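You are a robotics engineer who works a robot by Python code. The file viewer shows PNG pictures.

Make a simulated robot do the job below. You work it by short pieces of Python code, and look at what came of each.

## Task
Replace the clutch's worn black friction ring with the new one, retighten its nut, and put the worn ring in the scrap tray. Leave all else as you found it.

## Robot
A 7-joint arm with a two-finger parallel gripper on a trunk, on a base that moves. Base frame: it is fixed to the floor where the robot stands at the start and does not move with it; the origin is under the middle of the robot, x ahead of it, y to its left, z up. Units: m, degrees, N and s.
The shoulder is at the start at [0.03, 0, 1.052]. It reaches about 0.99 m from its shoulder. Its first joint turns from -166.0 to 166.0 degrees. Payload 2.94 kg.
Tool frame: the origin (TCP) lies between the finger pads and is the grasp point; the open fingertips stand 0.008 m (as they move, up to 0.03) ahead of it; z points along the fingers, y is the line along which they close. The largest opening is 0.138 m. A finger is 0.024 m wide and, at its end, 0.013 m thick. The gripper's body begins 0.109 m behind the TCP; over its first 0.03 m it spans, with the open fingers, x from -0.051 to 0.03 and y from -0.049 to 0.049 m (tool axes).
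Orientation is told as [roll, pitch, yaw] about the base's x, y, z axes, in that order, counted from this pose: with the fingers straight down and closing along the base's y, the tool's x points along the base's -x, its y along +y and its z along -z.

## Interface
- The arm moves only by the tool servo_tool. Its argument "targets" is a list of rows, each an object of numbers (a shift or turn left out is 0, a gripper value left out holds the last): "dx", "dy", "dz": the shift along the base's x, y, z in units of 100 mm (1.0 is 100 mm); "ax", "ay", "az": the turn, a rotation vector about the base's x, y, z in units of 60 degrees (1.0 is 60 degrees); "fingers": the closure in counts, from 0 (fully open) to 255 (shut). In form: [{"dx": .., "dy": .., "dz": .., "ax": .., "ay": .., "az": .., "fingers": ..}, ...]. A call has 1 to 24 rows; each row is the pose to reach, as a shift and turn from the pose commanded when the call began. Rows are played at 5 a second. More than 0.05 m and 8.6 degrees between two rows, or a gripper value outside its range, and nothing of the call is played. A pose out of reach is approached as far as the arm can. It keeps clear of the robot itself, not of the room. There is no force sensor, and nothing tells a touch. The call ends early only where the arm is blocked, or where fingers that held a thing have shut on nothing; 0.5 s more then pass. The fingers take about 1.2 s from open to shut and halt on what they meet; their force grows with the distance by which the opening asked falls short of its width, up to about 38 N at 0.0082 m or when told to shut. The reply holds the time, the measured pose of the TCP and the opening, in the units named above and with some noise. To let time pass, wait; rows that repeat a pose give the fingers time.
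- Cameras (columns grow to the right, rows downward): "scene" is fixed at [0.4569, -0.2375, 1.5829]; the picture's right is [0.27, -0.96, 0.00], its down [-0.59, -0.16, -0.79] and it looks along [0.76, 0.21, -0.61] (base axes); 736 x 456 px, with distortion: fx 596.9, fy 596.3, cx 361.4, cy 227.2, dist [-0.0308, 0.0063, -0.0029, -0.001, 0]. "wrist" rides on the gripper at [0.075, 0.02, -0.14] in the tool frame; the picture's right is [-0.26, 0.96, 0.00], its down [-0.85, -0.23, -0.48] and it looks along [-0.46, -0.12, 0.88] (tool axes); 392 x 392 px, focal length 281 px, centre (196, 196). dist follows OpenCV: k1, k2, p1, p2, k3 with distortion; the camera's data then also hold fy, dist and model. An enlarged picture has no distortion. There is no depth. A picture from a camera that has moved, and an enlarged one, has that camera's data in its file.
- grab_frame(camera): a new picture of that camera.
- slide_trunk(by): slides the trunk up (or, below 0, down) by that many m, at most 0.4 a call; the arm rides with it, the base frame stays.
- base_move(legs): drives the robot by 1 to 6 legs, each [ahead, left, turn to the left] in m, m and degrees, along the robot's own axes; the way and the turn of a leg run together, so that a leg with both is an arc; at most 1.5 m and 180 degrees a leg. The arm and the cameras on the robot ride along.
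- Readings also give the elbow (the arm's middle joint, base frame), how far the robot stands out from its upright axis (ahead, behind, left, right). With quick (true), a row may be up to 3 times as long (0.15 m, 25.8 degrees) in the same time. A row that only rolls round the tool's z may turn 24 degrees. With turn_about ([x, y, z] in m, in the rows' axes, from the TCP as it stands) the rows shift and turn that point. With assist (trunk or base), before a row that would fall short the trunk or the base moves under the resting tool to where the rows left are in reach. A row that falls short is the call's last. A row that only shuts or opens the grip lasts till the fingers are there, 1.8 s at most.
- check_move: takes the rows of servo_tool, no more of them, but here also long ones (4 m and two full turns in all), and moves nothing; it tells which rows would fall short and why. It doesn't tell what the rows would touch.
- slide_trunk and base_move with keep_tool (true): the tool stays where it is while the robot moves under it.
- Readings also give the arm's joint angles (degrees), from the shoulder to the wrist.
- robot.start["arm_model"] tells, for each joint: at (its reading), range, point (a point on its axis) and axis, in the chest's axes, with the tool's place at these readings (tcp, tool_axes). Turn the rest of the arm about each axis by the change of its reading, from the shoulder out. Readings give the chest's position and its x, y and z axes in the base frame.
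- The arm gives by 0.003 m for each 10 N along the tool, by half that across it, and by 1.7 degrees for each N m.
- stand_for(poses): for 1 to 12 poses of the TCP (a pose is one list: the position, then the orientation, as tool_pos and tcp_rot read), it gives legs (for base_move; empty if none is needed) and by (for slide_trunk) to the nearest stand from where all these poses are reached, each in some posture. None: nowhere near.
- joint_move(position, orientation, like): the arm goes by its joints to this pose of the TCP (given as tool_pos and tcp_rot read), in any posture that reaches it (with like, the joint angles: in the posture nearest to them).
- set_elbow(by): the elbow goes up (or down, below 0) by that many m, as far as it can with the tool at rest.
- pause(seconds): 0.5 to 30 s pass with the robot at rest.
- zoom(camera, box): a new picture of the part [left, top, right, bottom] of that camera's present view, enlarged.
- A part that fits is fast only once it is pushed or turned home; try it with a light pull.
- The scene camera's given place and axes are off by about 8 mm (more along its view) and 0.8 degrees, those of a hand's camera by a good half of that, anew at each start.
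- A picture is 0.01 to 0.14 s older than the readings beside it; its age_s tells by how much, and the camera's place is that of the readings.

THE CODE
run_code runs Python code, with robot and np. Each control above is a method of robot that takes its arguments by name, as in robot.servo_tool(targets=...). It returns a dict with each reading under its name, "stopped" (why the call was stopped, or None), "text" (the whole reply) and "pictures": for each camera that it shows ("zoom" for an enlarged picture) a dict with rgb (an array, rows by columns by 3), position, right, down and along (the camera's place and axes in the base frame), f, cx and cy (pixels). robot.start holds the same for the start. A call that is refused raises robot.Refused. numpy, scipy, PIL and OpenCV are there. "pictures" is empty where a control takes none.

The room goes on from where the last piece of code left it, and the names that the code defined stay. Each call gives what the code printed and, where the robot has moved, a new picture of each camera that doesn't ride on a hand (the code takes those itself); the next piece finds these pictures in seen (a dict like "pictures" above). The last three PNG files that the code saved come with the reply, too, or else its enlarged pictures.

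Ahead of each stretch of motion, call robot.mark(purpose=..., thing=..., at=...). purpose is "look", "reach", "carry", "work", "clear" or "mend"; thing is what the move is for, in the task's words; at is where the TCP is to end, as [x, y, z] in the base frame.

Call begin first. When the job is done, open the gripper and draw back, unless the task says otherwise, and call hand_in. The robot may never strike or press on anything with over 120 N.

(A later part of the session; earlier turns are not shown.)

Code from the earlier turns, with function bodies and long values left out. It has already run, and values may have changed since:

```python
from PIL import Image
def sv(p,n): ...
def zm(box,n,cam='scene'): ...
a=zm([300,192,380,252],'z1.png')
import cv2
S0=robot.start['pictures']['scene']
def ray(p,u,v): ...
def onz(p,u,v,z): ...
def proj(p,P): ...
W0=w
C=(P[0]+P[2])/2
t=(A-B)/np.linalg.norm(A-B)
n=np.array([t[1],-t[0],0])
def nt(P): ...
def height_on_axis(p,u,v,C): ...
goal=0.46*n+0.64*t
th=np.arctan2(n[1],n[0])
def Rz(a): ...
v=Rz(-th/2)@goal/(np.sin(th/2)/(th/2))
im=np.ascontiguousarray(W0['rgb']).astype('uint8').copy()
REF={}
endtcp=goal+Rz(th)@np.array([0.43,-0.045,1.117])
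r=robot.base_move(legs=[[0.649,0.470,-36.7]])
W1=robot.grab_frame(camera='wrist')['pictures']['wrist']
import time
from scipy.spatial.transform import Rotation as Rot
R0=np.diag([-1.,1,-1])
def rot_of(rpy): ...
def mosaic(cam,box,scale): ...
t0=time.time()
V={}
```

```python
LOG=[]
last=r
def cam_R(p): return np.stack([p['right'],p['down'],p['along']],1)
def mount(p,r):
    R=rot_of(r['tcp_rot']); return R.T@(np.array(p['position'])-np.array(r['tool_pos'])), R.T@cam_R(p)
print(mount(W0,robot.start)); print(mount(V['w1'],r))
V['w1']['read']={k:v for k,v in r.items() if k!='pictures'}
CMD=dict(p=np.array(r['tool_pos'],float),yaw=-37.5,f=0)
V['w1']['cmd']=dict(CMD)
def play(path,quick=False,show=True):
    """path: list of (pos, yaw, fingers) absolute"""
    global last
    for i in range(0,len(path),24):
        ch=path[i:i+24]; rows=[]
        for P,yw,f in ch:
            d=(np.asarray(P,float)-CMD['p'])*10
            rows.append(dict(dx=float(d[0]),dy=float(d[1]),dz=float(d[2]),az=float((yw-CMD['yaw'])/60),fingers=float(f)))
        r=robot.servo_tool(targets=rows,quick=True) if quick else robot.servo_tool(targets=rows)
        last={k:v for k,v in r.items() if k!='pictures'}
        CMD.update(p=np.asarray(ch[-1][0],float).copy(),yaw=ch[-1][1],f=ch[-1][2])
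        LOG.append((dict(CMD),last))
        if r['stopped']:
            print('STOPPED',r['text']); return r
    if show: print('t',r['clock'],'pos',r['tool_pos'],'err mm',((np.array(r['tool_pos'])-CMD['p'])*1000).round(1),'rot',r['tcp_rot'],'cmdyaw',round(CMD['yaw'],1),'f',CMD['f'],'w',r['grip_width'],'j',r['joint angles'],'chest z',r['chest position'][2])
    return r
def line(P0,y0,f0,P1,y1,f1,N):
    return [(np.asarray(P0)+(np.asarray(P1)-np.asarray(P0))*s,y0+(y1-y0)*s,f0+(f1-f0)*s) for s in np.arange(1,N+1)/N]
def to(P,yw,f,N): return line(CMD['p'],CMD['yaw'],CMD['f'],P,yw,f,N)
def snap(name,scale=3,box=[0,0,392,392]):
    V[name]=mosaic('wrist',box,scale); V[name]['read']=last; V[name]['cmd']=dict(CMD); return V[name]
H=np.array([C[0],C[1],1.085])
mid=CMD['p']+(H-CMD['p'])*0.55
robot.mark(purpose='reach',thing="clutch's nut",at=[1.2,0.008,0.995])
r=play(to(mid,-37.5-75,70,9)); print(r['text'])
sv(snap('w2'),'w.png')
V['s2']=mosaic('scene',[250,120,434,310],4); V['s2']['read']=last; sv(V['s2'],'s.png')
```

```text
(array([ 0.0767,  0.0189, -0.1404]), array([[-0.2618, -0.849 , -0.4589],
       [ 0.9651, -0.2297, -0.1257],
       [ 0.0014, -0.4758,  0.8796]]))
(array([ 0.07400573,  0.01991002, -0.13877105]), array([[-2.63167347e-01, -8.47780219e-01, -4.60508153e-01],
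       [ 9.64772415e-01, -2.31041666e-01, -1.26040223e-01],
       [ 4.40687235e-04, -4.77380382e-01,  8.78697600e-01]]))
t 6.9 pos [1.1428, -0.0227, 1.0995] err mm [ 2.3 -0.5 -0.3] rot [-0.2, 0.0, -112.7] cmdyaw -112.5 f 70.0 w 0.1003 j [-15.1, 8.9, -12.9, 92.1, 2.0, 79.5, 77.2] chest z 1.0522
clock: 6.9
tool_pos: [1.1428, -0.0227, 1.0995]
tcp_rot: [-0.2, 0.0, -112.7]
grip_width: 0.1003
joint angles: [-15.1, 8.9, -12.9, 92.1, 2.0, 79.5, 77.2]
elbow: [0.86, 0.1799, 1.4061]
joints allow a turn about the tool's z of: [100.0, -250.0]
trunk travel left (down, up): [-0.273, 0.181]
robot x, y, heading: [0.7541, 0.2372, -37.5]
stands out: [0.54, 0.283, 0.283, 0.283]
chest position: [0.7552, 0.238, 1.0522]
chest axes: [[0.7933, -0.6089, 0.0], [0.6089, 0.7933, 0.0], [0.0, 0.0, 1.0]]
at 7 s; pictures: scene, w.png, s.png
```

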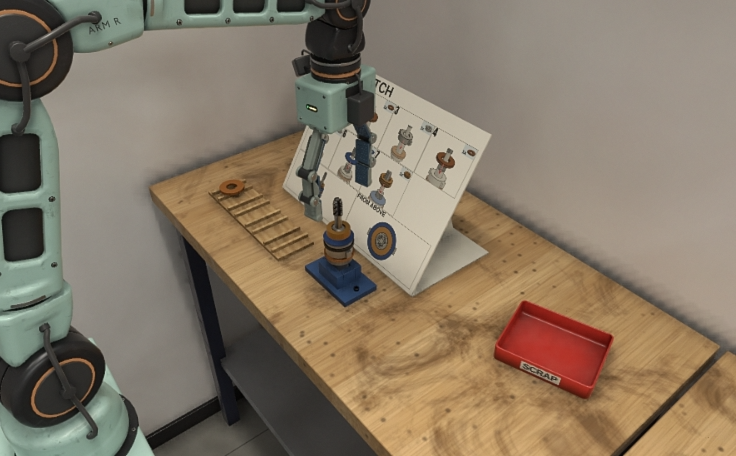

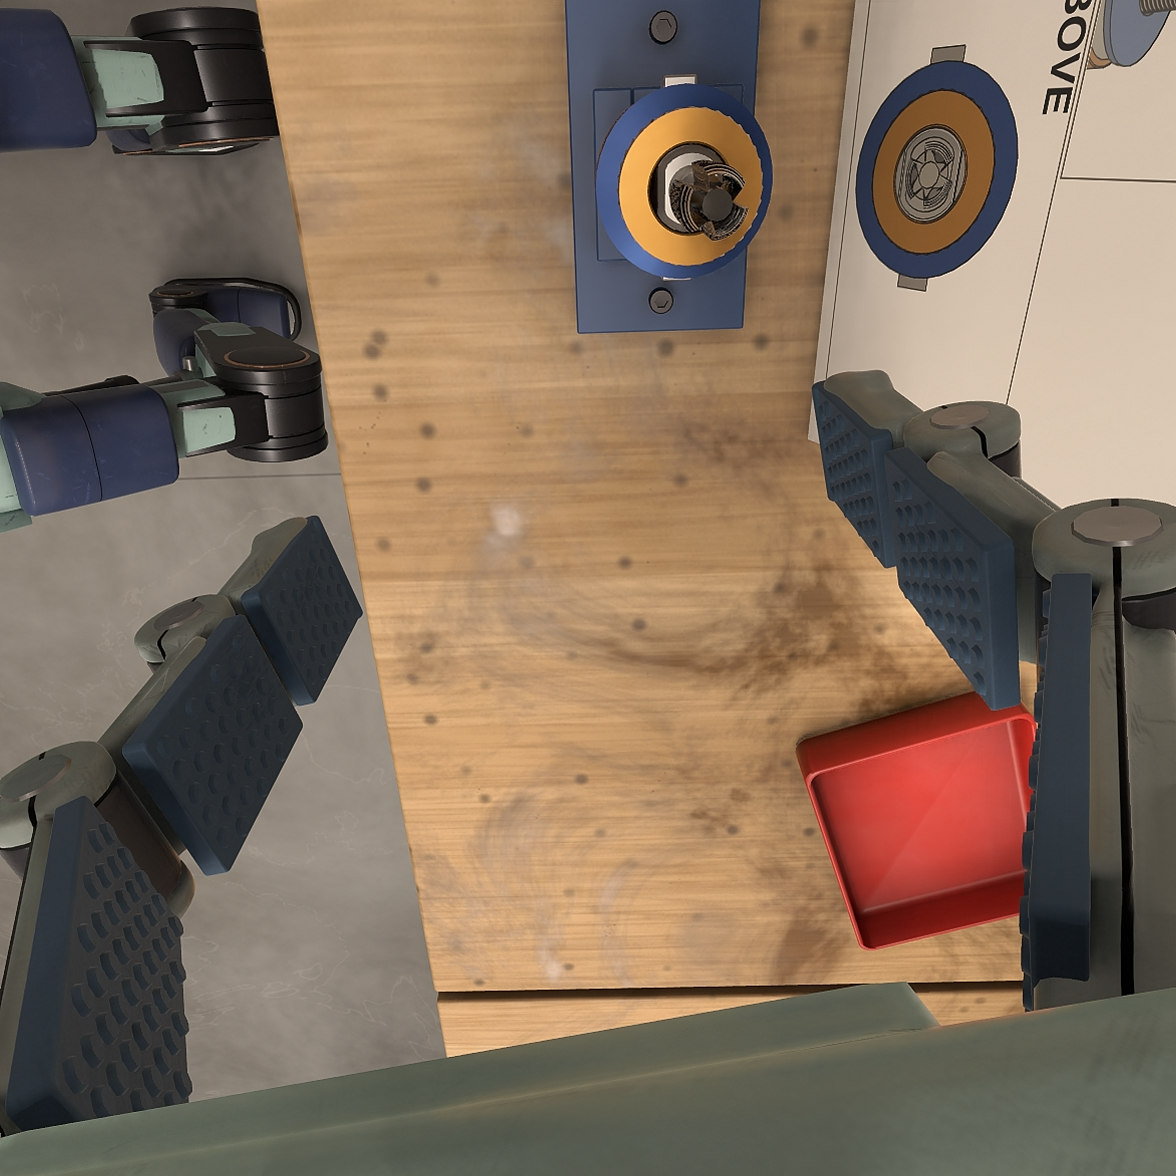

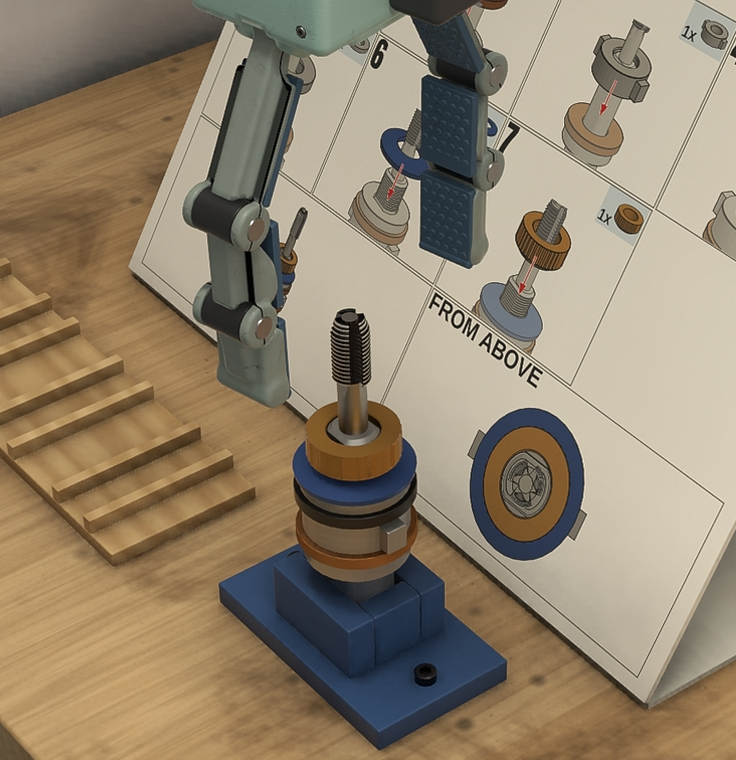

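```python
from scipy.optimize import least_squares
from scipy.sparse import lil_matrix
print(mount(V['w2'],V['w2']['read']))
man=[((775,850),(516,445),(625,563)),((831,887),(451,478),(639,624)),((578,887),(542,212),(423,485)),((557,851),(604,206),(428,430)),((507,847),(634,144),(380,392)),((925,1055),(232,472),(581,779)),((730,1083),(236,277),(431,720)),((679,722),(736,421),(666,347)),((733,690),(755,498),(761,342)),((1149,700),(569,824),None),((1129,637),(647,847),None),((1141,586),(704,884),None)]
TR0=[('table',{k:np.array(u,float) for k,u in zip(['s1','w1','w2'],m) if u}) for m in man]
CAL=dict(scene=np.zeros(7),wrist=np.zeros(7),zt=0.86,card=np.array([1.031,0.0,0.56]))
def cor(p,cal=None,extra=None):
    cal=cal or CAL
    cam=p.get('cam') or ('scene' if abs(p['position'][2]-1.5829)<1e-4 else 'wrist')
    c=cal[cam]; R=cam_R(p); U,_,Vt=np.linalg.svd(R); R=U@Vt
    pos=np.array(p['position'])+R@c[:3]; R2=R@Rot.from_rotvec(c[3:6]).as_matrix()
    if extra is not None: pos=pos+extra[:3]; R2=Rot.from_rotvec(extra[3:6]).as_matrix()@R2
    q=dict(p); q.update(position=pos,right=R2[:,0],down=R2[:,1],along=R2[:,2],f=p['f']*(1+c[6])); return q
def plane_pt(kind,ab,cal=None):
    cal=cal or CAL; ab=np.asarray(ab,float); a_,b_=ab[...,0:1],ab[...,1:2]; ez=np.array([0,0,1.])
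    if kind=='table': return a_*n+b_*t+cal['zt']*ez
    h=a_*0.872
    return (cal['card'][0]+cal['card'][1]*(b_-0.8)+cal['card'][2]*h)*n+b_*t+(0.86+h)*ez
def plane_hit(kind,p,uv,cal=None):
    uv=np.atleast_2d(uv); O=plane_pt(kind,[0,0],cal); A_=plane_pt(kind,[1,0],cal)-O; B_=plane_pt(kind,[0,1],cal)-O
    d=p['along']+((uv[:,0:1]-p['cx'])*p['right']+(uv[:,1:2]-p['cy'])*p['down'])/p['f']
    N=np.cross(A_,B_); s=((O-p['position'])@N)/(d@N); return p['position']+d*s[:,None]
def BA(TR,sp=0.0002,sr=0.02,verbose=True):
    names=sorted({k for _,o in TR for k in o}); wn=[k for k in names if V[k]['cam']=='wrist']
    G={}
    for i,(kind,o) in enumerate(TR):
        for k,uv in o.items(): G.setdefault((kind,k),[]).append((i,*uv))
    G={k:np.array(v) for k,v in G.items()}
    idx=np.concatenate([g[:,0].astype(int) for g in G.values()]); cnt=np.bincount(idx,minlength=len(TR))
    def un(x): return dict(scene=x[:7],wrist=x[7:14],zt=x[14],card=x[15:18]),{k:x[18+6*i:24+6*i] for i,k in enumerate(wn)}
    def errs(x):
        cal,ex=un(x); cams={k:cor(V[k],cal,ex.get(k)) for k in names}
        Pp=np.concatenate([plane_hit(kind,cams[k],g[:,1:],cal) for (kind,k),g in G.items()])
        m=np.stack([np.bincount(idx,Pp[:,j],len(TR)) for j in range(3)],1)/cnt[:,None]
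        return Pp-m[idx]
    x=np.concatenate([CAL['scene'],CAL['wrist'],[CAL['zt']],CAL['card'],np.zeros(6*len(wn))])
    sig=np.array([.006,.006,.01]+[.01]*3+[.003]+[.003,.003,.005]+[.006]*3+[.003]+[1,.05,.05,.2]+([sp]*3+[np.radians(sr)]*3)*len(wn))
    x0=np.zeros_like(x); x0[14:18]=[.86,1.031,0,.56]
    wt=np.ones(len(idx))
    for it in range(5):
        s=least_squares(lambda x:np.concatenate([(errs(x)*wt[:,None]).ravel()/0.0002,(x-x0)/sig]),x,x_scale=sig); x=s.x
        e=np.linalg.norm(errs(x),axis=1); sc=max(2*np.median(e),1e-4); wt=1/(1+(e/sc)**2)
    cal,ex=un(x); CAL.update(cal); sd=np.sqrt(np.diag(np.linalg.inv(s.jac.T@s.jac)))
    for k in wn: V[k]['extra']=ex[k]
    if verbose:
        np.set_printoptions(suppress=True,linewidth=160)
        print('n',len(TR),'med err mm',np.median(e)*1000)
        for k,o in (('scene',0),('wrist',7)): print(k,(cal[k][:3]*1000).round(2),np.degrees(cal[k][3:6]).round(3),cal[k][6].round(4),'sd',(sd[o:o+3]*1000).round(2))
        print('zt',cal['zt'],sd[14],'card',cal['card'])
        for k in wn: print(k,(ex[k][:3]*1000).round(2),np.degrees(ex[k][3:]).round(3))
def cv(k): return cor(V[k],None,V[k].get('extra'))
BA(TR0)
def rect(kind,p,res=0.0005):
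    a0,a1,b0,b1=(0.81,1.36,0.2,1.2) if kind=='table' else (0.005,0.295,0.62,1.03)
    A_,B_=np.meshgrid(np.arange(a0,a1,res),np.arange(b0,b1,res),indexing='ij')
    Pp=plane_pt(kind,np.stack([A_,B_],-1)); uv=proj(p,Pp).astype(np.float32); uv[((Pp-p['position'])@p['along'])<0.02]=-100
    g=cv2.GaussianBlur(cv2.cvtColor(p['rgb'],cv2.COLOR_RGB2GRAY).astype(np.float32),(0,0),0.6)
    im=cv2.remap(g,uv[...,0],uv[...,1],cv2.INTER_LINEAR); ok=cv2.remap(np.ones_like(g),uv[...,0],uv[...,1],cv2.INTER_LINEAR)>0.99
    L=np.log(im+20); return cv2.GaussianBlur(L,(0,0),1.2)-cv2.GaussianBlur(L,(0,0),8),ok,(a0,b0,res)
def match(names,hw=16,sr=8,thr=0.85):
    TR=[]
    for kind in ['table','card']:
        cams={k:cv(k) for k in names}; RR={k:rect(kind,cams[k]) for k in names}; a0,b0,res=RR[names[0]][2]; used=[]
        for ref in names[:-1]:
            im,ok,_=RR[ref]; m=cv2.erode(ok.astype('uint8'),np.ones((2*hw+9,2*hw+9),'uint8'),borderValue=0); e=hw+sr+1; m[:e]=0;m[-e:]=0;m[:,:e]=0;m[:,-e:]=0
            F=cv2.goodFeaturesToTrack(np.clip(im,-.15,.15),400,0.02,18,mask=m,blockSize=11)
            if F is None: continue
            for x,y in F[:,0].astype(int):
                if used and np.min(np.abs(np.array(used)-[x,y]).max(1))<14: continue
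                T=im[y-hw:y+hw+1,x-hw:x+hw+1]; o={ref:(x,y)}
                for k in names:
                    if k==ref or not RR[k][1][y-e:y+e,x-e:x+e].all(): continue
                    c=cv2.matchTemplate(RR[k][0][y-hw-sr:y+hw+sr+1,x-hw-sr:x+hw+sr+1],T,cv2.TM_CCOEFF_NORMED); j,i=np.unravel_index(c.argmax(),c.shape)
                    if c[j,i]<thr or min(i,j)<1 or max(i,j)>2*sr-1: continue
                    g=np.array([c[j,i+1]-c[j,i-1],c[j+1,i]-c[j-1,i]])/2; hxy=(c[j+1,i+1]+c[j-1,i-1]-c[j+1,i-1]-c[j-1,i+1])/4
                    Hh=np.array([[c[j,i+1]+c[j,i-1]-2*c[j,i],hxy],[hxy,c[j+1,i]+c[j-1,i]-2*c[j,i]]]); ev=np.linalg.eigvalsh(-Hh)
                    if ev[0]<0.015 or ev[0]<0.15*ev[1]: continue
                    dd=-np.linalg.solve(Hh,g); o[k]=(x+i-sr+dd[0],y+j-sr+dd[1])
                if len(o)>1:
                    used.append((x,y)); TR.append((kind,{k:proj(cams[k],plane_pt(kind,[a0+v[1]*res,b0+v[0]*res])) for k,v in o.items()}))
    print({(kind,k):sum(1 for kk,o in TR if kk==kind and k in o) for kind in ['table','card'] for k in names})
    return TR
TR=match(['s1','w1','w2'],sr=14); BA(TR+TR0)
TR=match(['s1','w1','w2']); BA(TR)
```

```text
(array([ 0.07321311,  0.01983607, -0.13887009]), array([[-2.61227116e-01, -8.49227619e-01, -4.58785901e-01],
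       [ 9.65287325e-01, -2.29811447e-01, -1.24026466e-01],
       [-6.94819888e-05, -4.75300704e-01,  8.79838293e-01]]))
n 12 med err mm 0.21652453724213833
scene [ 8.22  3.6  -6.06] [-0.102  0.019  0.149] 0.0001 sd [3.26 3.53 8.56]
wrist [2.2  5.98 7.82] [0.122 0.009 0.313] 0.0027 sd [1.22 2.08 3.44]
zt 0.8529078095850348 0.0053130773221086456 card [ 1.031 -0.     0.56 ]
w1 [0.03 0.01 0.05] [-0.    -0.002  0.008]
w2 [-0.03 -0.   -0.05] [ 0.002 -0.001 -0.009]
{('table', 's1'): 96, ('table', 'w1'): 93, ('table', 'w2'): 70, ('card', 's1'): 14, ('card', 'w1'): 21, ('card', 'w2'): 9}
n 133 med err mm 0.052744513613299564
scene [ 8.97  3.45 -7.11] [-0.128 -0.007  0.182] -0.0002 sd [3.06 3.14 7.87]
wrist [2.59 5.67 7.61] [ 0.102 -0.022  0.303] 0.0024 sd [0.68 1.98 3.33]
zt 0.8521400996108011 0.00498737334471757 card [1.03483213 0.01047503 0.57782167]
w1 [0.03 0.01 0.05] [-0.005  0.001  0.031]
w2 [-0.03 -0.   -0.05] [ 0.001 -0.005 -0.032]
{('table', 's1'): 93, ('table', 'w1'): 92, ('table', 'w2'): 66, ('card', 's1'): 17, ('card', 'w1'): 23, ('card', 'w2'): 12}
n 122 med err mm 0.046446479643498954
scene [ 9.    3.48 -7.45] [-0.133 -0.01   0.18 ] -0.0003 sd [3.07 3.14 7.89]
wrist [2.65 5.59 7.52] [ 0.102 -0.031  0.296] 0.0025 sd [0.68 1.98 3.33]
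zt 0.8518399404968292 0.0049930859613752316 card [1.03530146 0.01239638 0.5780736 ]
w1 [0.03 0.01 0.05] [-0.004  0.     0.03 ]
w2 [-0.03 -0.   -0.05] [ 0.001 -0.005 -0.031]
at 7 s; pictures: none, as the robot has not moved
```

```python
def tri(*obs):
    A_=np.zeros((3,3)); b_=np.zeros(3); L=[]
    for p,uv in obs:
        o,d=ray(p,*uv); M=np.eye(3)-np.outer(d,d); A_+=M; b_+=M@o; L.append((o,M))
    X=np.linalg.solve(A_,b_); return X,[round(1000*float(np.linalg.norm(M@(X-o))),2) for o,M in L]
def zc(p):
    q=dict(p); q['cx']=p['cx']-0.5; q['cy']=p['cy']-0.5; return cor(q)
top=zc(REF['top'])
print(tri((top,(348,54)),(cv('w2'),(716,204))))
print(tri((top,(356,266)),(cv('w2'),(691,188))))
M_POS=np.array([0.075,0.02,-0.14])
M_R=np.mean([mount(W0,robot.start)[1]]+[mount(V[k],V[k]['read'])[1] for k in ['w1','w2']],0); U,_,Vt=np.linalg.svd(M_R); M_R=U@Vt
def tcp_of(p):
    R=cam_R(p)@M_R.T; return np.array(p['position'])-R@M_POS,R
for p,rd in [(W0,robot.start),(V['w1'],V['w1']['read']),(V['w2'],V['w2']['read'])]:
    P_,R_=tcp_of(p); print(P_.round(4),rd['tool_pos'],p.get('cmd'),Rot.from_matrix(R_@R0).as_euler('xyz',degrees=True).round(2),rd['tcp_rot'])
```

```text
(array([ 1.20016496, -0.00002906,  1.02924831]), [0.21, 0.21])
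(array([ 1.2006693 , -0.00018711,  0.9716723 ]), [0.1, 0.1])
[ 0.4282 -0.0461  1.1174] [0.43, -0.0449, 1.117] None [-0.04  0.03  0.01] [0.0, 0.0, 0.0]
[ 1.0686 -0.0599  1.1167] [1.0678, -0.059, 1.1178] {'p': array([ 1.0678, -0.059 ,  1.1178]), 'yaw': -37.5, 'f': 0} [ -0.01   0.02 -37.57] [0.0, 0.1, -37.5]
[ 1.1422 -0.0243  1.0983] [1.1428, -0.0227, 1.0995] {'p': array([ 1.1404502, -0.0222032,  1.09976  ]), 'yaw': np.float64(-112.5), 'f': np.float64(70.0)} [  -0.15    0.05 -112.65] [-0.2, 0.0, -112.7]
at 7 s; pictures: none, as the robot has not moved
```

```python
AX=np.array([1.2005,-0.0002])
r=play(to([AX[0]-0.001,AX[1]+0.001,1.074],-189,135,9)); print(r['text'])
sv(snap('w3'),'w.png')
def ssnap(name,box=[280,150,402,300],scale=6):
    V[name]=mosaic('scene',box,scale); V[name]['read']=last; return V[name]
sv(ssnap('s3'),'s.png')
def show_tcp(p):
    P_,R_=tcp_of(p); print('tcp by cam',P_.round(4),'minus cmd',((P_-CMD['p'])*1000).round(2),Rot.from_matrix(R_@R0).as_euler('xyz',degrees=True).round(2))
show_tcp(V['w3'])
NM=['s1','w1','w2','w3']
TR=match(NM,sr=14); BA(TR)
```

```text
t 9.0 pos [1.2004, 0.0005, 1.0743] err mm [ 0.9 -0.3  0.3] rot [0.0, -0.1, 170.7] cmdyaw -189.0 f 135.0 w 0.0649 j [-24.6, 15.9, -18.3, 87.7, 5.0, 77.4, 157.6] chest z 1.0522
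clock: 9.0
tool_pos: [1.2004, 0.0005, 1.0743]
tcp_rot: [0.0, -0.1, 170.7]
grip_width: 0.0649
joint angles: [-24.6, 15.9, -18.3, 87.7, 5.0, 77.4, 157.6]
elbow: [0.9028, 0.18, 1.389]
joints allow a turn about the tool's z of: [20.0, -340.0]
trunk travel left (down, up): [-0.273, 0.181]
robot x, y, heading: [0.7541, 0.2372, -37.5]
stands out: [0.593, 0.283, 0.283, 0.283]
chest position: [0.7554, 0.238, 1.0522]
chest axes: [[0.7933, -0.6088, -0.0002], [0.6088, 0.7933, -0.0001], [0.0002, 0.0, 1.0]]
tcp by cam [ 1.1991 -0.0016  1.0729] minus cmd [-0.44 -2.35 -1.08] [  0.01  -0.18 170.74]
{('table', 's1'): 99, ('table', 'w1'): 98, ('table', 'w2'): 74, ('table', 'w3'): 20, ('card', 's1'): 18, ('card', 'w1'): 26, ('card', 'w2'): 14, ('card', 'w3'): 6}
n 133 med err mm 0.05826159252747377
scene [10.67  1.85  1.34] [-0.136 -0.109  0.092] 0.0005 sd [2.55 2.94 4.75]
wrist [2.54 6.79 8.76] [0.105 0.033 0.168] 0.0021 sd [0.48 1.77 3.22]
zt 0.8564809662859509 0.0039484154065697295 card [1.03111028 0.00915235 0.57660912]
w1 [0.05 0.08 0.03] [ 0.002 -0.001  0.026]
w2 [-0.11 -0.06  0.11] [-0.007  0.002 -0.041]
w3 [ 0.06 -0.   -0.14] [ 0.001 -0.008  0.014]
at 9 s; pictures: scene, w.png, s.png
```

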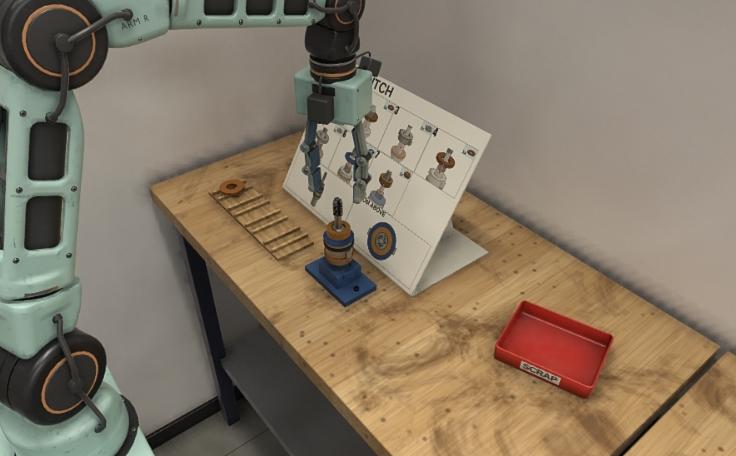

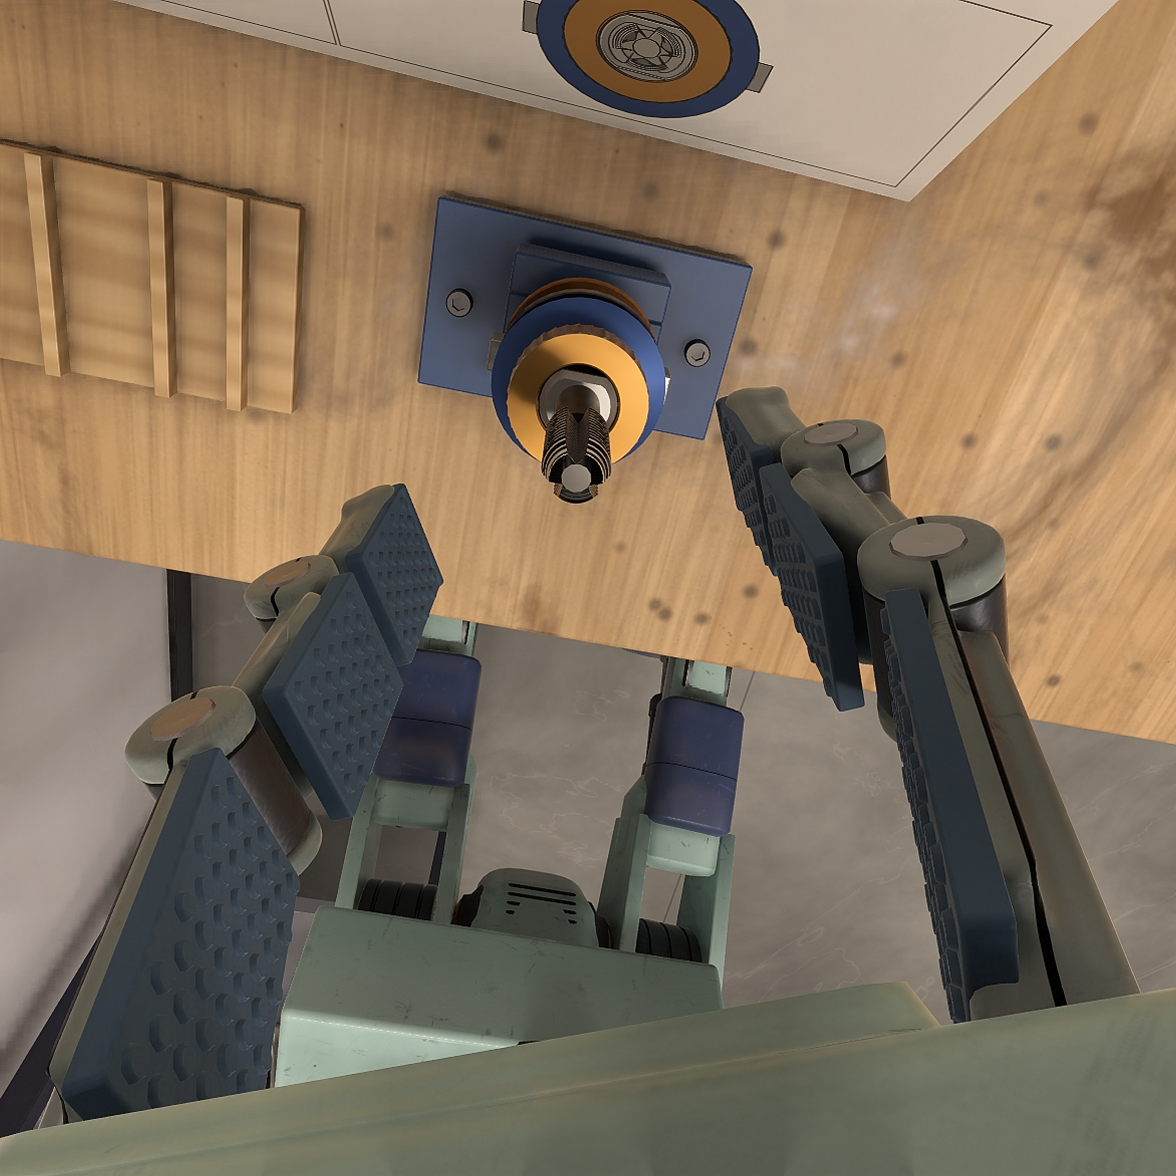

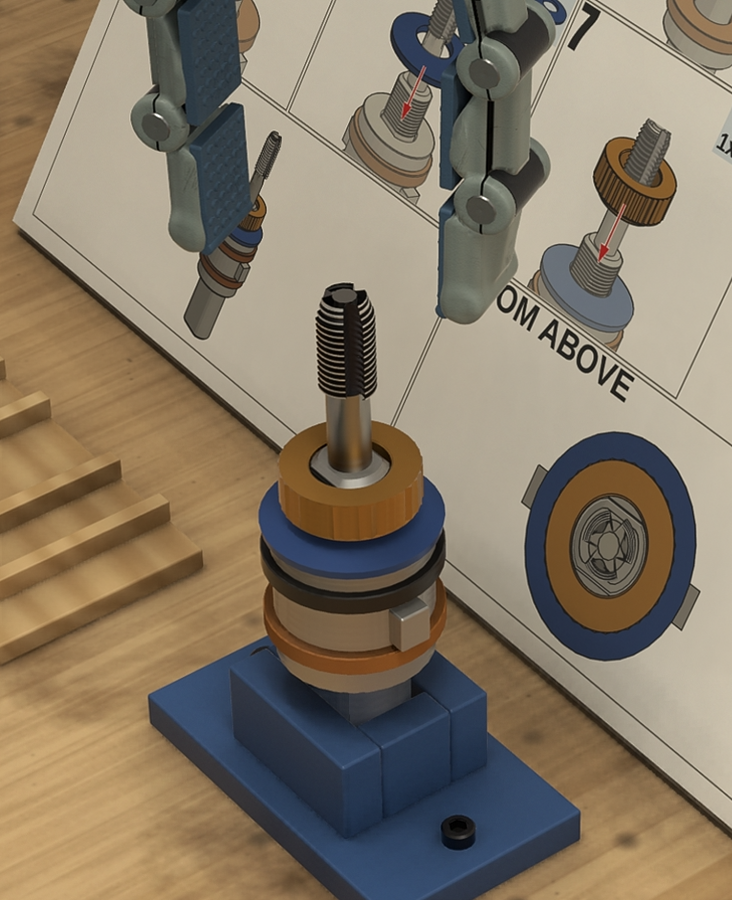

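```python
def toolcam(p):
    P_,R_=tcp_of(p); q=cor(p)
    q.update(position=R_.T@(q['position']-P_),right=R_.T@q['right'],down=R_.T@q['down'],along=R_.T@q['along']); return q
for k,wd,L,Rr,Lf in [('w1',.1379,(205,570),(942,377),(260,668)),('w2',.1003,(316,517),(812,385),(363,615)),('w3',.0649,(403,485),(718,398),(443,581))]:
    q=toolcam(V[k])
    s=least_squares(lambda x:np.concatenate([proj(q,[x[0],x[1]-wd/2,x[2]])-L,proj(q,[x[0],x[1]+wd/2,x[2]])-Rr,proj(q,[x[3],x[1]-wd/2,x[2]])-Lf]),[.01,0,.02,-.01])
    print(k,(s.x*1000).round(2),s.fun.round(1))
P_,R_=tcp_of(V['w3'])
for uw,us in [((443,581),(212,254)),((403,485),(251,207))]:
    X,e=tri((cv('w3'),uw),(cv('s3'),us)); print(X,e,(R_.T@(X-P_)*1000).round(2))
top=zc(REF['top'])
print(tri((top,(348,54)),(cv('w2'),(716,204)),(cv('w3'),(576,478))))
print(tri((top,(356,266)),(cv('w2'),(691,188)),(cv('w3'),(579,400))))
zz=robot.zoom(camera='wrist',box=[125,70,255,200])['pictures']['zoom']
m=mosaic('wrist',[125,80,255,200],6); sv(m,'w.png'); V['w3z']=m; m['extra']=V['w3']['extra']
```

```text
w1 [ 13.09  -0.56   7.82 -10.34] [ 0.2 -0.9  0.2  0.6 -0.4  0.2]
w2 [ 13.05  -0.69  21.6  -10.95] [ 0.4 -0.8  0.1  0.5 -0.6  0.3]
w3 [13.94 -0.13 25.2  -9.34] [ 0.1 -1.8  0.4  1.5 -0.5  0.2]
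[1.19308482 0.03364579 1.04254692] [0.29, 0.29] [-11.46 -33.78  30.41]
[1.21646752 0.03032428 1.04281168] [0.0, 0.0] [ 12.15 -34.27  30.07]
(array([ 1.19890079, -0.00098248,  1.03155073]), [0.13, 0.29, 0.22])
(array([ 1.19963842, -0.00132459,  0.97437002]), [0.37, 0.43, 0.69])
at 9 s; pictures: w.png
```

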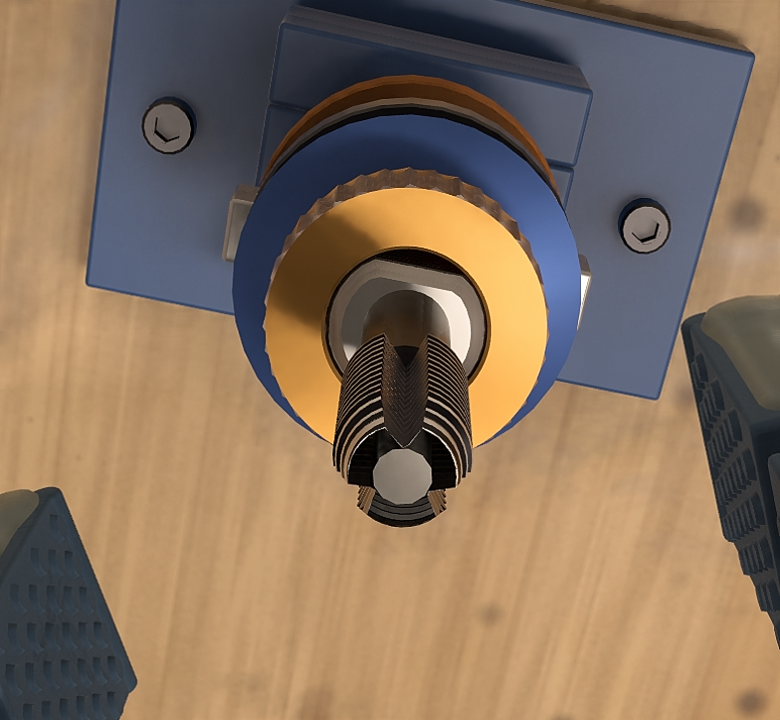

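```python
from scipy.ndimage import map_coordinates
def circ(c,r,ang,R=None):
    L=np.stack([r*np.cos(ang),r*np.sin(ang),0*ang],-1)
    return np.asarray(c)+(L if R is None else L@R.T)
def edges(p,c,r,arcs,sr=5,R=None,step=3,thr=4):
    """arcs in degrees relative to the direction toward the camera"""
    d=p['position']-np.asarray(c); a0=np.arctan2(d[1],d[0]); ang=a0+np.radians(np.concatenate([np.arange(a_,b_+.1,step) for a_,b_ in arcs]))
    uv=proj(p,circ(c,r,ang,R)); tg=proj(p,circ(c,r,ang+.01,R))-uv; tg/=np.linalg.norm(tg,axis=1)[:,None]; nm=tg[:,::-1]*[1,-1]
    s=np.arange(-sr,sr+.01,.25); X=uv[:,None]+s[None,:,None]*nm[:,None]
    im=cv2.GaussianBlur(p['rgb'].astype(np.float32),(0,0),0.8)
    pr=np.stack([map_coordinates(im[...,k],[X[...,1],X[...,0]],order=1,mode='nearest') for k in range(3)],-1)
    g=np.linalg.norm(pr[:,4:]-pr[:,:-4],axis=2); j=g.argmax(1); ok=(g.max(1)>thr)&(j>0)&(j<g.shape[1]-1)
    return (uv+s[j+2][:,None]*nm)[ok]
def onz_v(p,uv,z):
    d=p['along']+((uv[:,0:1]-p['cx'])*p['right']+(uv[:,1:2]-p['cy'])*p['down'])/p['f']; return p['position']+d*((z-p['position'][2])/d[:,2:3])
def fitc(views,c,r,fix='',sr=5,verbose=True,name=''):
    x=np.array([*c,r],float); fr=[i for i,k in enumerate('xyzr') if k not in fix]
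    for it,s_ in enumerate([sr,max(3,sr*.6),2.5]):
        E=[(p,edges(p,x[:3],x[3],arcs,s_)) for p,arcs in views]
        def f(v):
            y=x.copy(); y[fr]=v; return np.concatenate([np.linalg.norm(onz_v(p,uv,y[2])[:,:2]-y[:2],axis=1)-y[3] for p,uv in E])*1000
        s=least_squares(f,x[fr],loss='cauchy',f_scale=0.3 if it==0 else 0.1,x_scale=0.001); x[fr]=s.x
    if verbose: print(name,(x*1000).round(2),'n',len(s.fun),'med',np.median(np.abs(s.fun)).round(3))
    return x
def draw(p,circles,fn,up=1,crop=None,pts=[]):
    im=cv2.resize(p['rgb'],None,fx=up,fy=up,interpolation=cv2.INTER_CUBIC)
    for x in circles:
        for u in (proj(p,circ(x[:3],x[3],np.radians(np.arange(0,360,4.))))+.5)*up-.5: cv2.circle(im,tuple((u*16).astype(int)),12,(0,255,0),-1,cv2.LINE_AA,4)
    for X in pts: cv2.circle(im,tuple((((proj(p,X)+.5)*up-.5)*16).astype(int)),28,(255,0,0),-1,cv2.LINE_AA,4)
    if crop: im=im[crop[1]*up:crop[3]*up,crop[0]*up:crop[2]*up]
    Image.fromarray(im).save(fn)
s3=cv('s3'); w3=cv('w3z'); w2=cv('w2')
nut=fitc([(s3,[(-150,150)]),(w3,[(-130,130)]),(w2,[(-180,180)])],[1.1993,-0.0011,0.9744],0.019,name='nut top',sr=7)
hole=fitc([(s3,[(-120,120)]),(w3,[(-100,100)]),(w2,[(-100,100)])],nut[:3],0.0105,name='nut hole')
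blue=fitc([(s3,[(-130,-80),(80,130)]),(w3,[(-130,-80),(80,130)]),(w2,[(-180,180)])],[nut[0],nut[1],0.955],0.025,name='blue rim',sr=7)
tip=fitc([(w3,[(-180,180)]),(w2,[(-180,180)]),(s3,[(-180,180)])],[1.1989,-0.001,1.0315],0.003,name='tip',sr=4)
draw(s3,[nut,hole,blue,tip],'s.png',3,[230,270,480,730]); draw(w3,[nut,hole,blue,tip],'w.png')
```

```text
nut top [1198.97   -1.05  975.69   19.76] n 297 med 0.081
nut hole [1198.7    -0.95  975.25   11.16] n 130 med 0.088
blue rim [1198.91   -1.02  957.35   26.05] n 180 med 0.068
tip [1198.97   -1.05 1031.49    3.28] n 346 med 0.088
at 9 s; pictures: s.png, w.png
```

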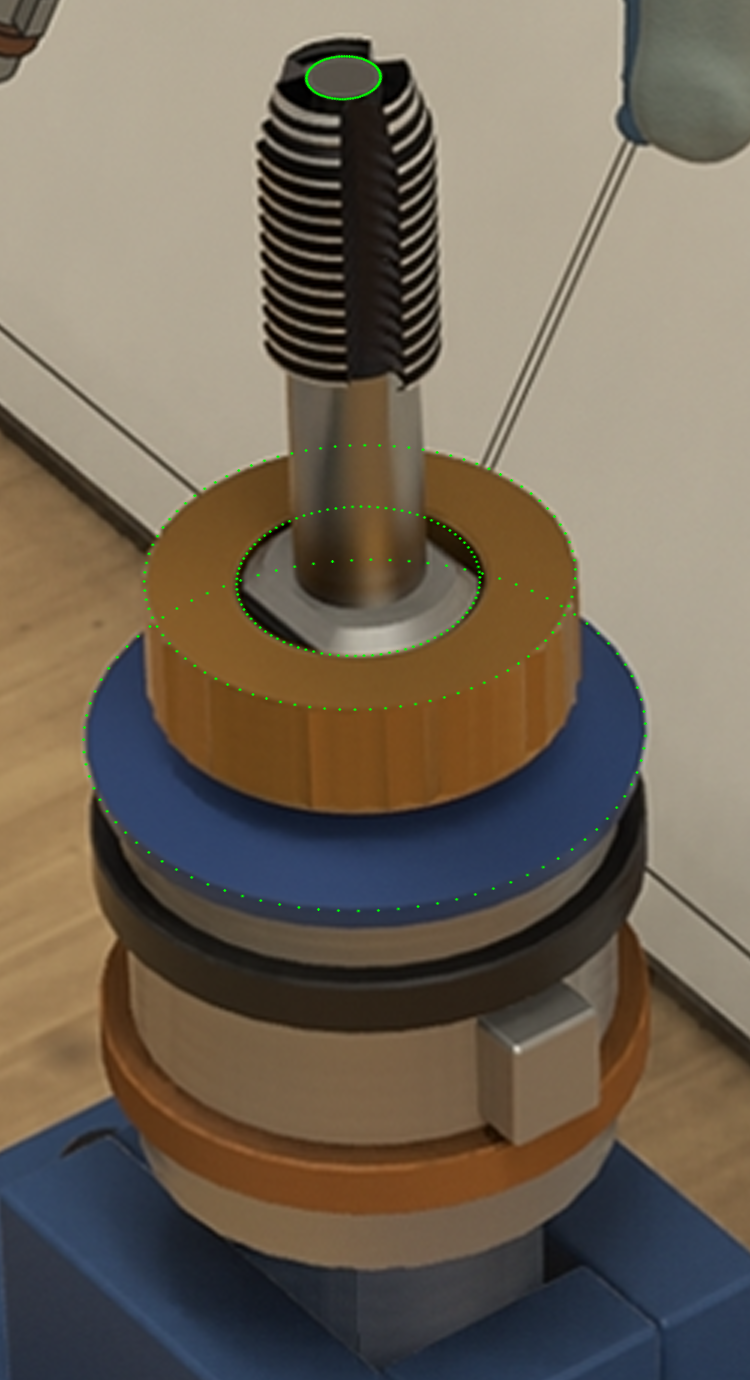

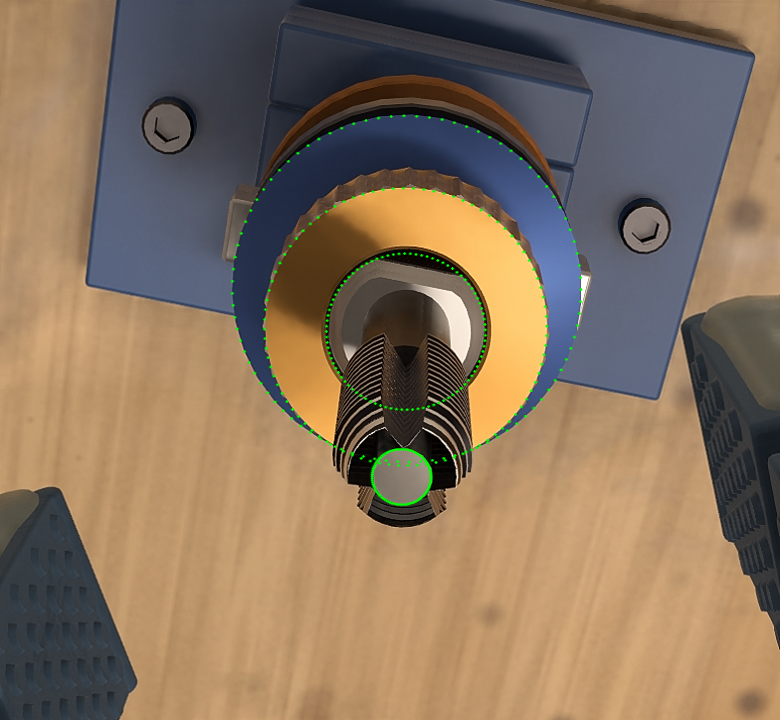

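```python
import copy
CAL0=copy.deepcopy(CAL)
AX=np.array([1.19897,-0.00105])
OFF=np.array([0.0002,-0.0020,-0.0011])   # true minus commanded
def at(z,xy=None): return np.array([*(AX if xy is None else xy),z])-OFF
def state(pr=True):
    p=robot.grab_frame(camera='wrist')['pictures']['wrist']; P_,R_=tcp_of(p); e=Rot.from_matrix(R_@R0).as_euler('xyz',degrees=True)
    tipc=P_+R_@[0,0,0.03]
    ST.append(dict(cmd=dict(CMD),P=P_,R=R_,read=last))
    if pr: print('true tcp',(P_*1000).round(2),'-cmd',((P_-CMD['p'])*1000).round(2),'tip-axis',((tipc[:2]-AX)*1000).round(2),'rpy',e.round(2))
    return P_,R_
ST=[]
robot.mark(purpose='reach',thing="clutch's nut",at=[1.199,-0.001,0.994])
r=play(to(at(0.9945),-197,160,5)); state()
sv(ssnap('s4',[280,185,402,300]),'s.png'); sv(snap('w4',4,[100,70,296,266]),'w.png')
```

```text
t 10.4 pos [1.1982, 0.0028, 0.9962] err mm [-0.6  1.8  0.6] rot [-0.1, 0.0, 163.0] cmdyaw -197.0 f 160.0 w 0.0512 j [-25.4, 18.4, -19.1, 97.5, 6.6, 65.2, 163.9] chest z 1.0522
true tcp [1196.49   -2.38  995.29] -cmd [-2.28 -3.33 -0.31] tip-axis [-2.47 -1.34] rpy [  0.02   0.01 163.07]
at 10 s; pictures: scene, s.png, w.png
```

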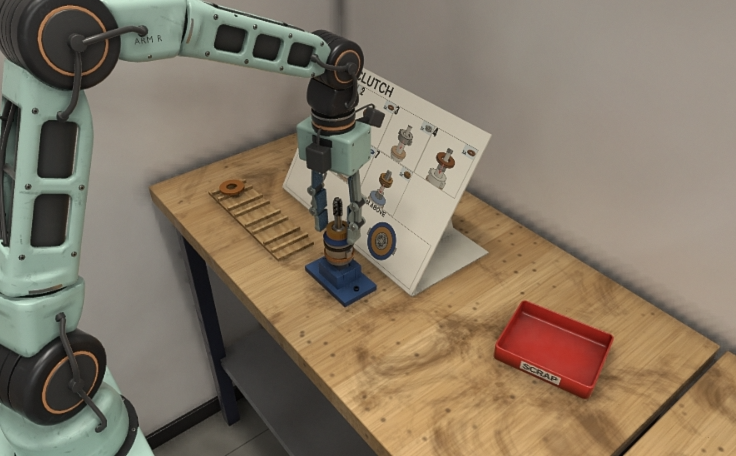

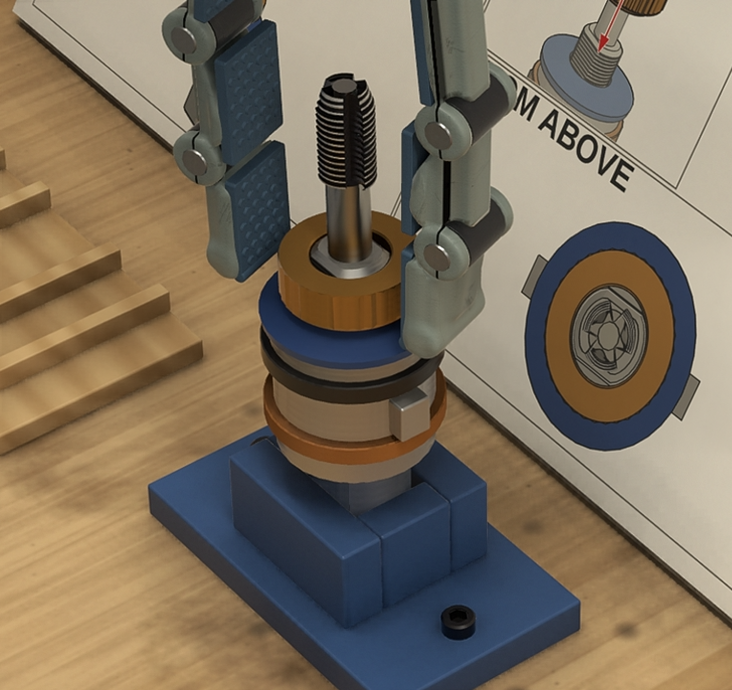

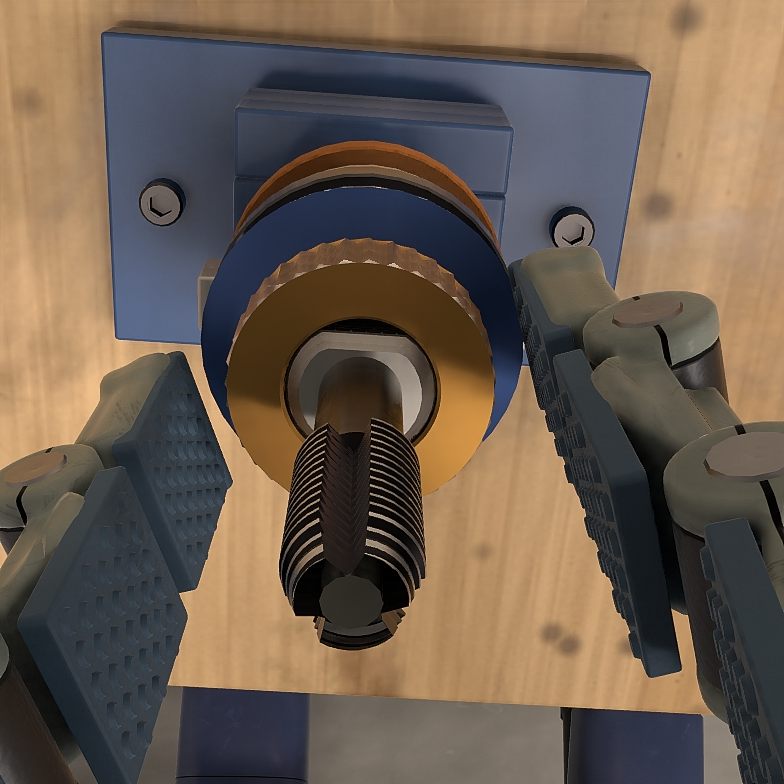

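```python
w4=cv('w4'); s4=cv('s4')
x=fitc([(w4,[(-140,140)])],nut[:3],nut[3],fix='r',sr=12,name='nut in w4')
x2=fitc([(w4,[(-180,180)])],tip[:3],tip[3],fix='zr',sr=14,name='tip in w4')
x3=fitc([(w4,[(-115,115)])],blue[:3],blue[3],fix='r',sr=8,name='blue in w4')
P_,R_=tcp_of(V['w4'])
for uw,us in [((233,483),(243,281)),((180,353),(289,241))]:
    X,e=tri((w4,uw),(s4,us)); print(X,e,(R_.T@(X-P_)*1000).round(2))
q=toolcam(V['w4'])
for uv in [(233,483),(180,353),(509,264)]: print((onz(q,*uv,0.0307)*1000).round(2))
tips=[P_+R_@[sx*.012,sy*.0266,.0307] for sx in(-1,1) for sy in (-1,1)]
draw(w4,[nut,blue,tip],'w.png',pts=tips); draw(s4,[nut,blue,tip],'s.png',3,[180,120,520,400],pts=tips)
```

```text
nut in w4 [1199.38   -2.72  976.19   19.76] n 88 med 0.036
tip in w4 [1199.01   -2.44 1031.49    3.28] n 103 med 0.036
blue in w4 [1199.59   -2.9   958.36   26.05] n 73 med 0.051
[1.19272986 0.02765824 0.96363181] [0.67, 0.67] [-12.35 -27.65  31.65]
[1.21549504 0.02175625 0.96196132] [0.63, 0.63] [ 11.15 -28.63  33.32]
[-11.6  -26.72  30.7 ]
[ 12.24 -27.27  30.7 ]
[12.51 25.32 30.7 ]
at 10 s; pictures: w.png, s.png
```

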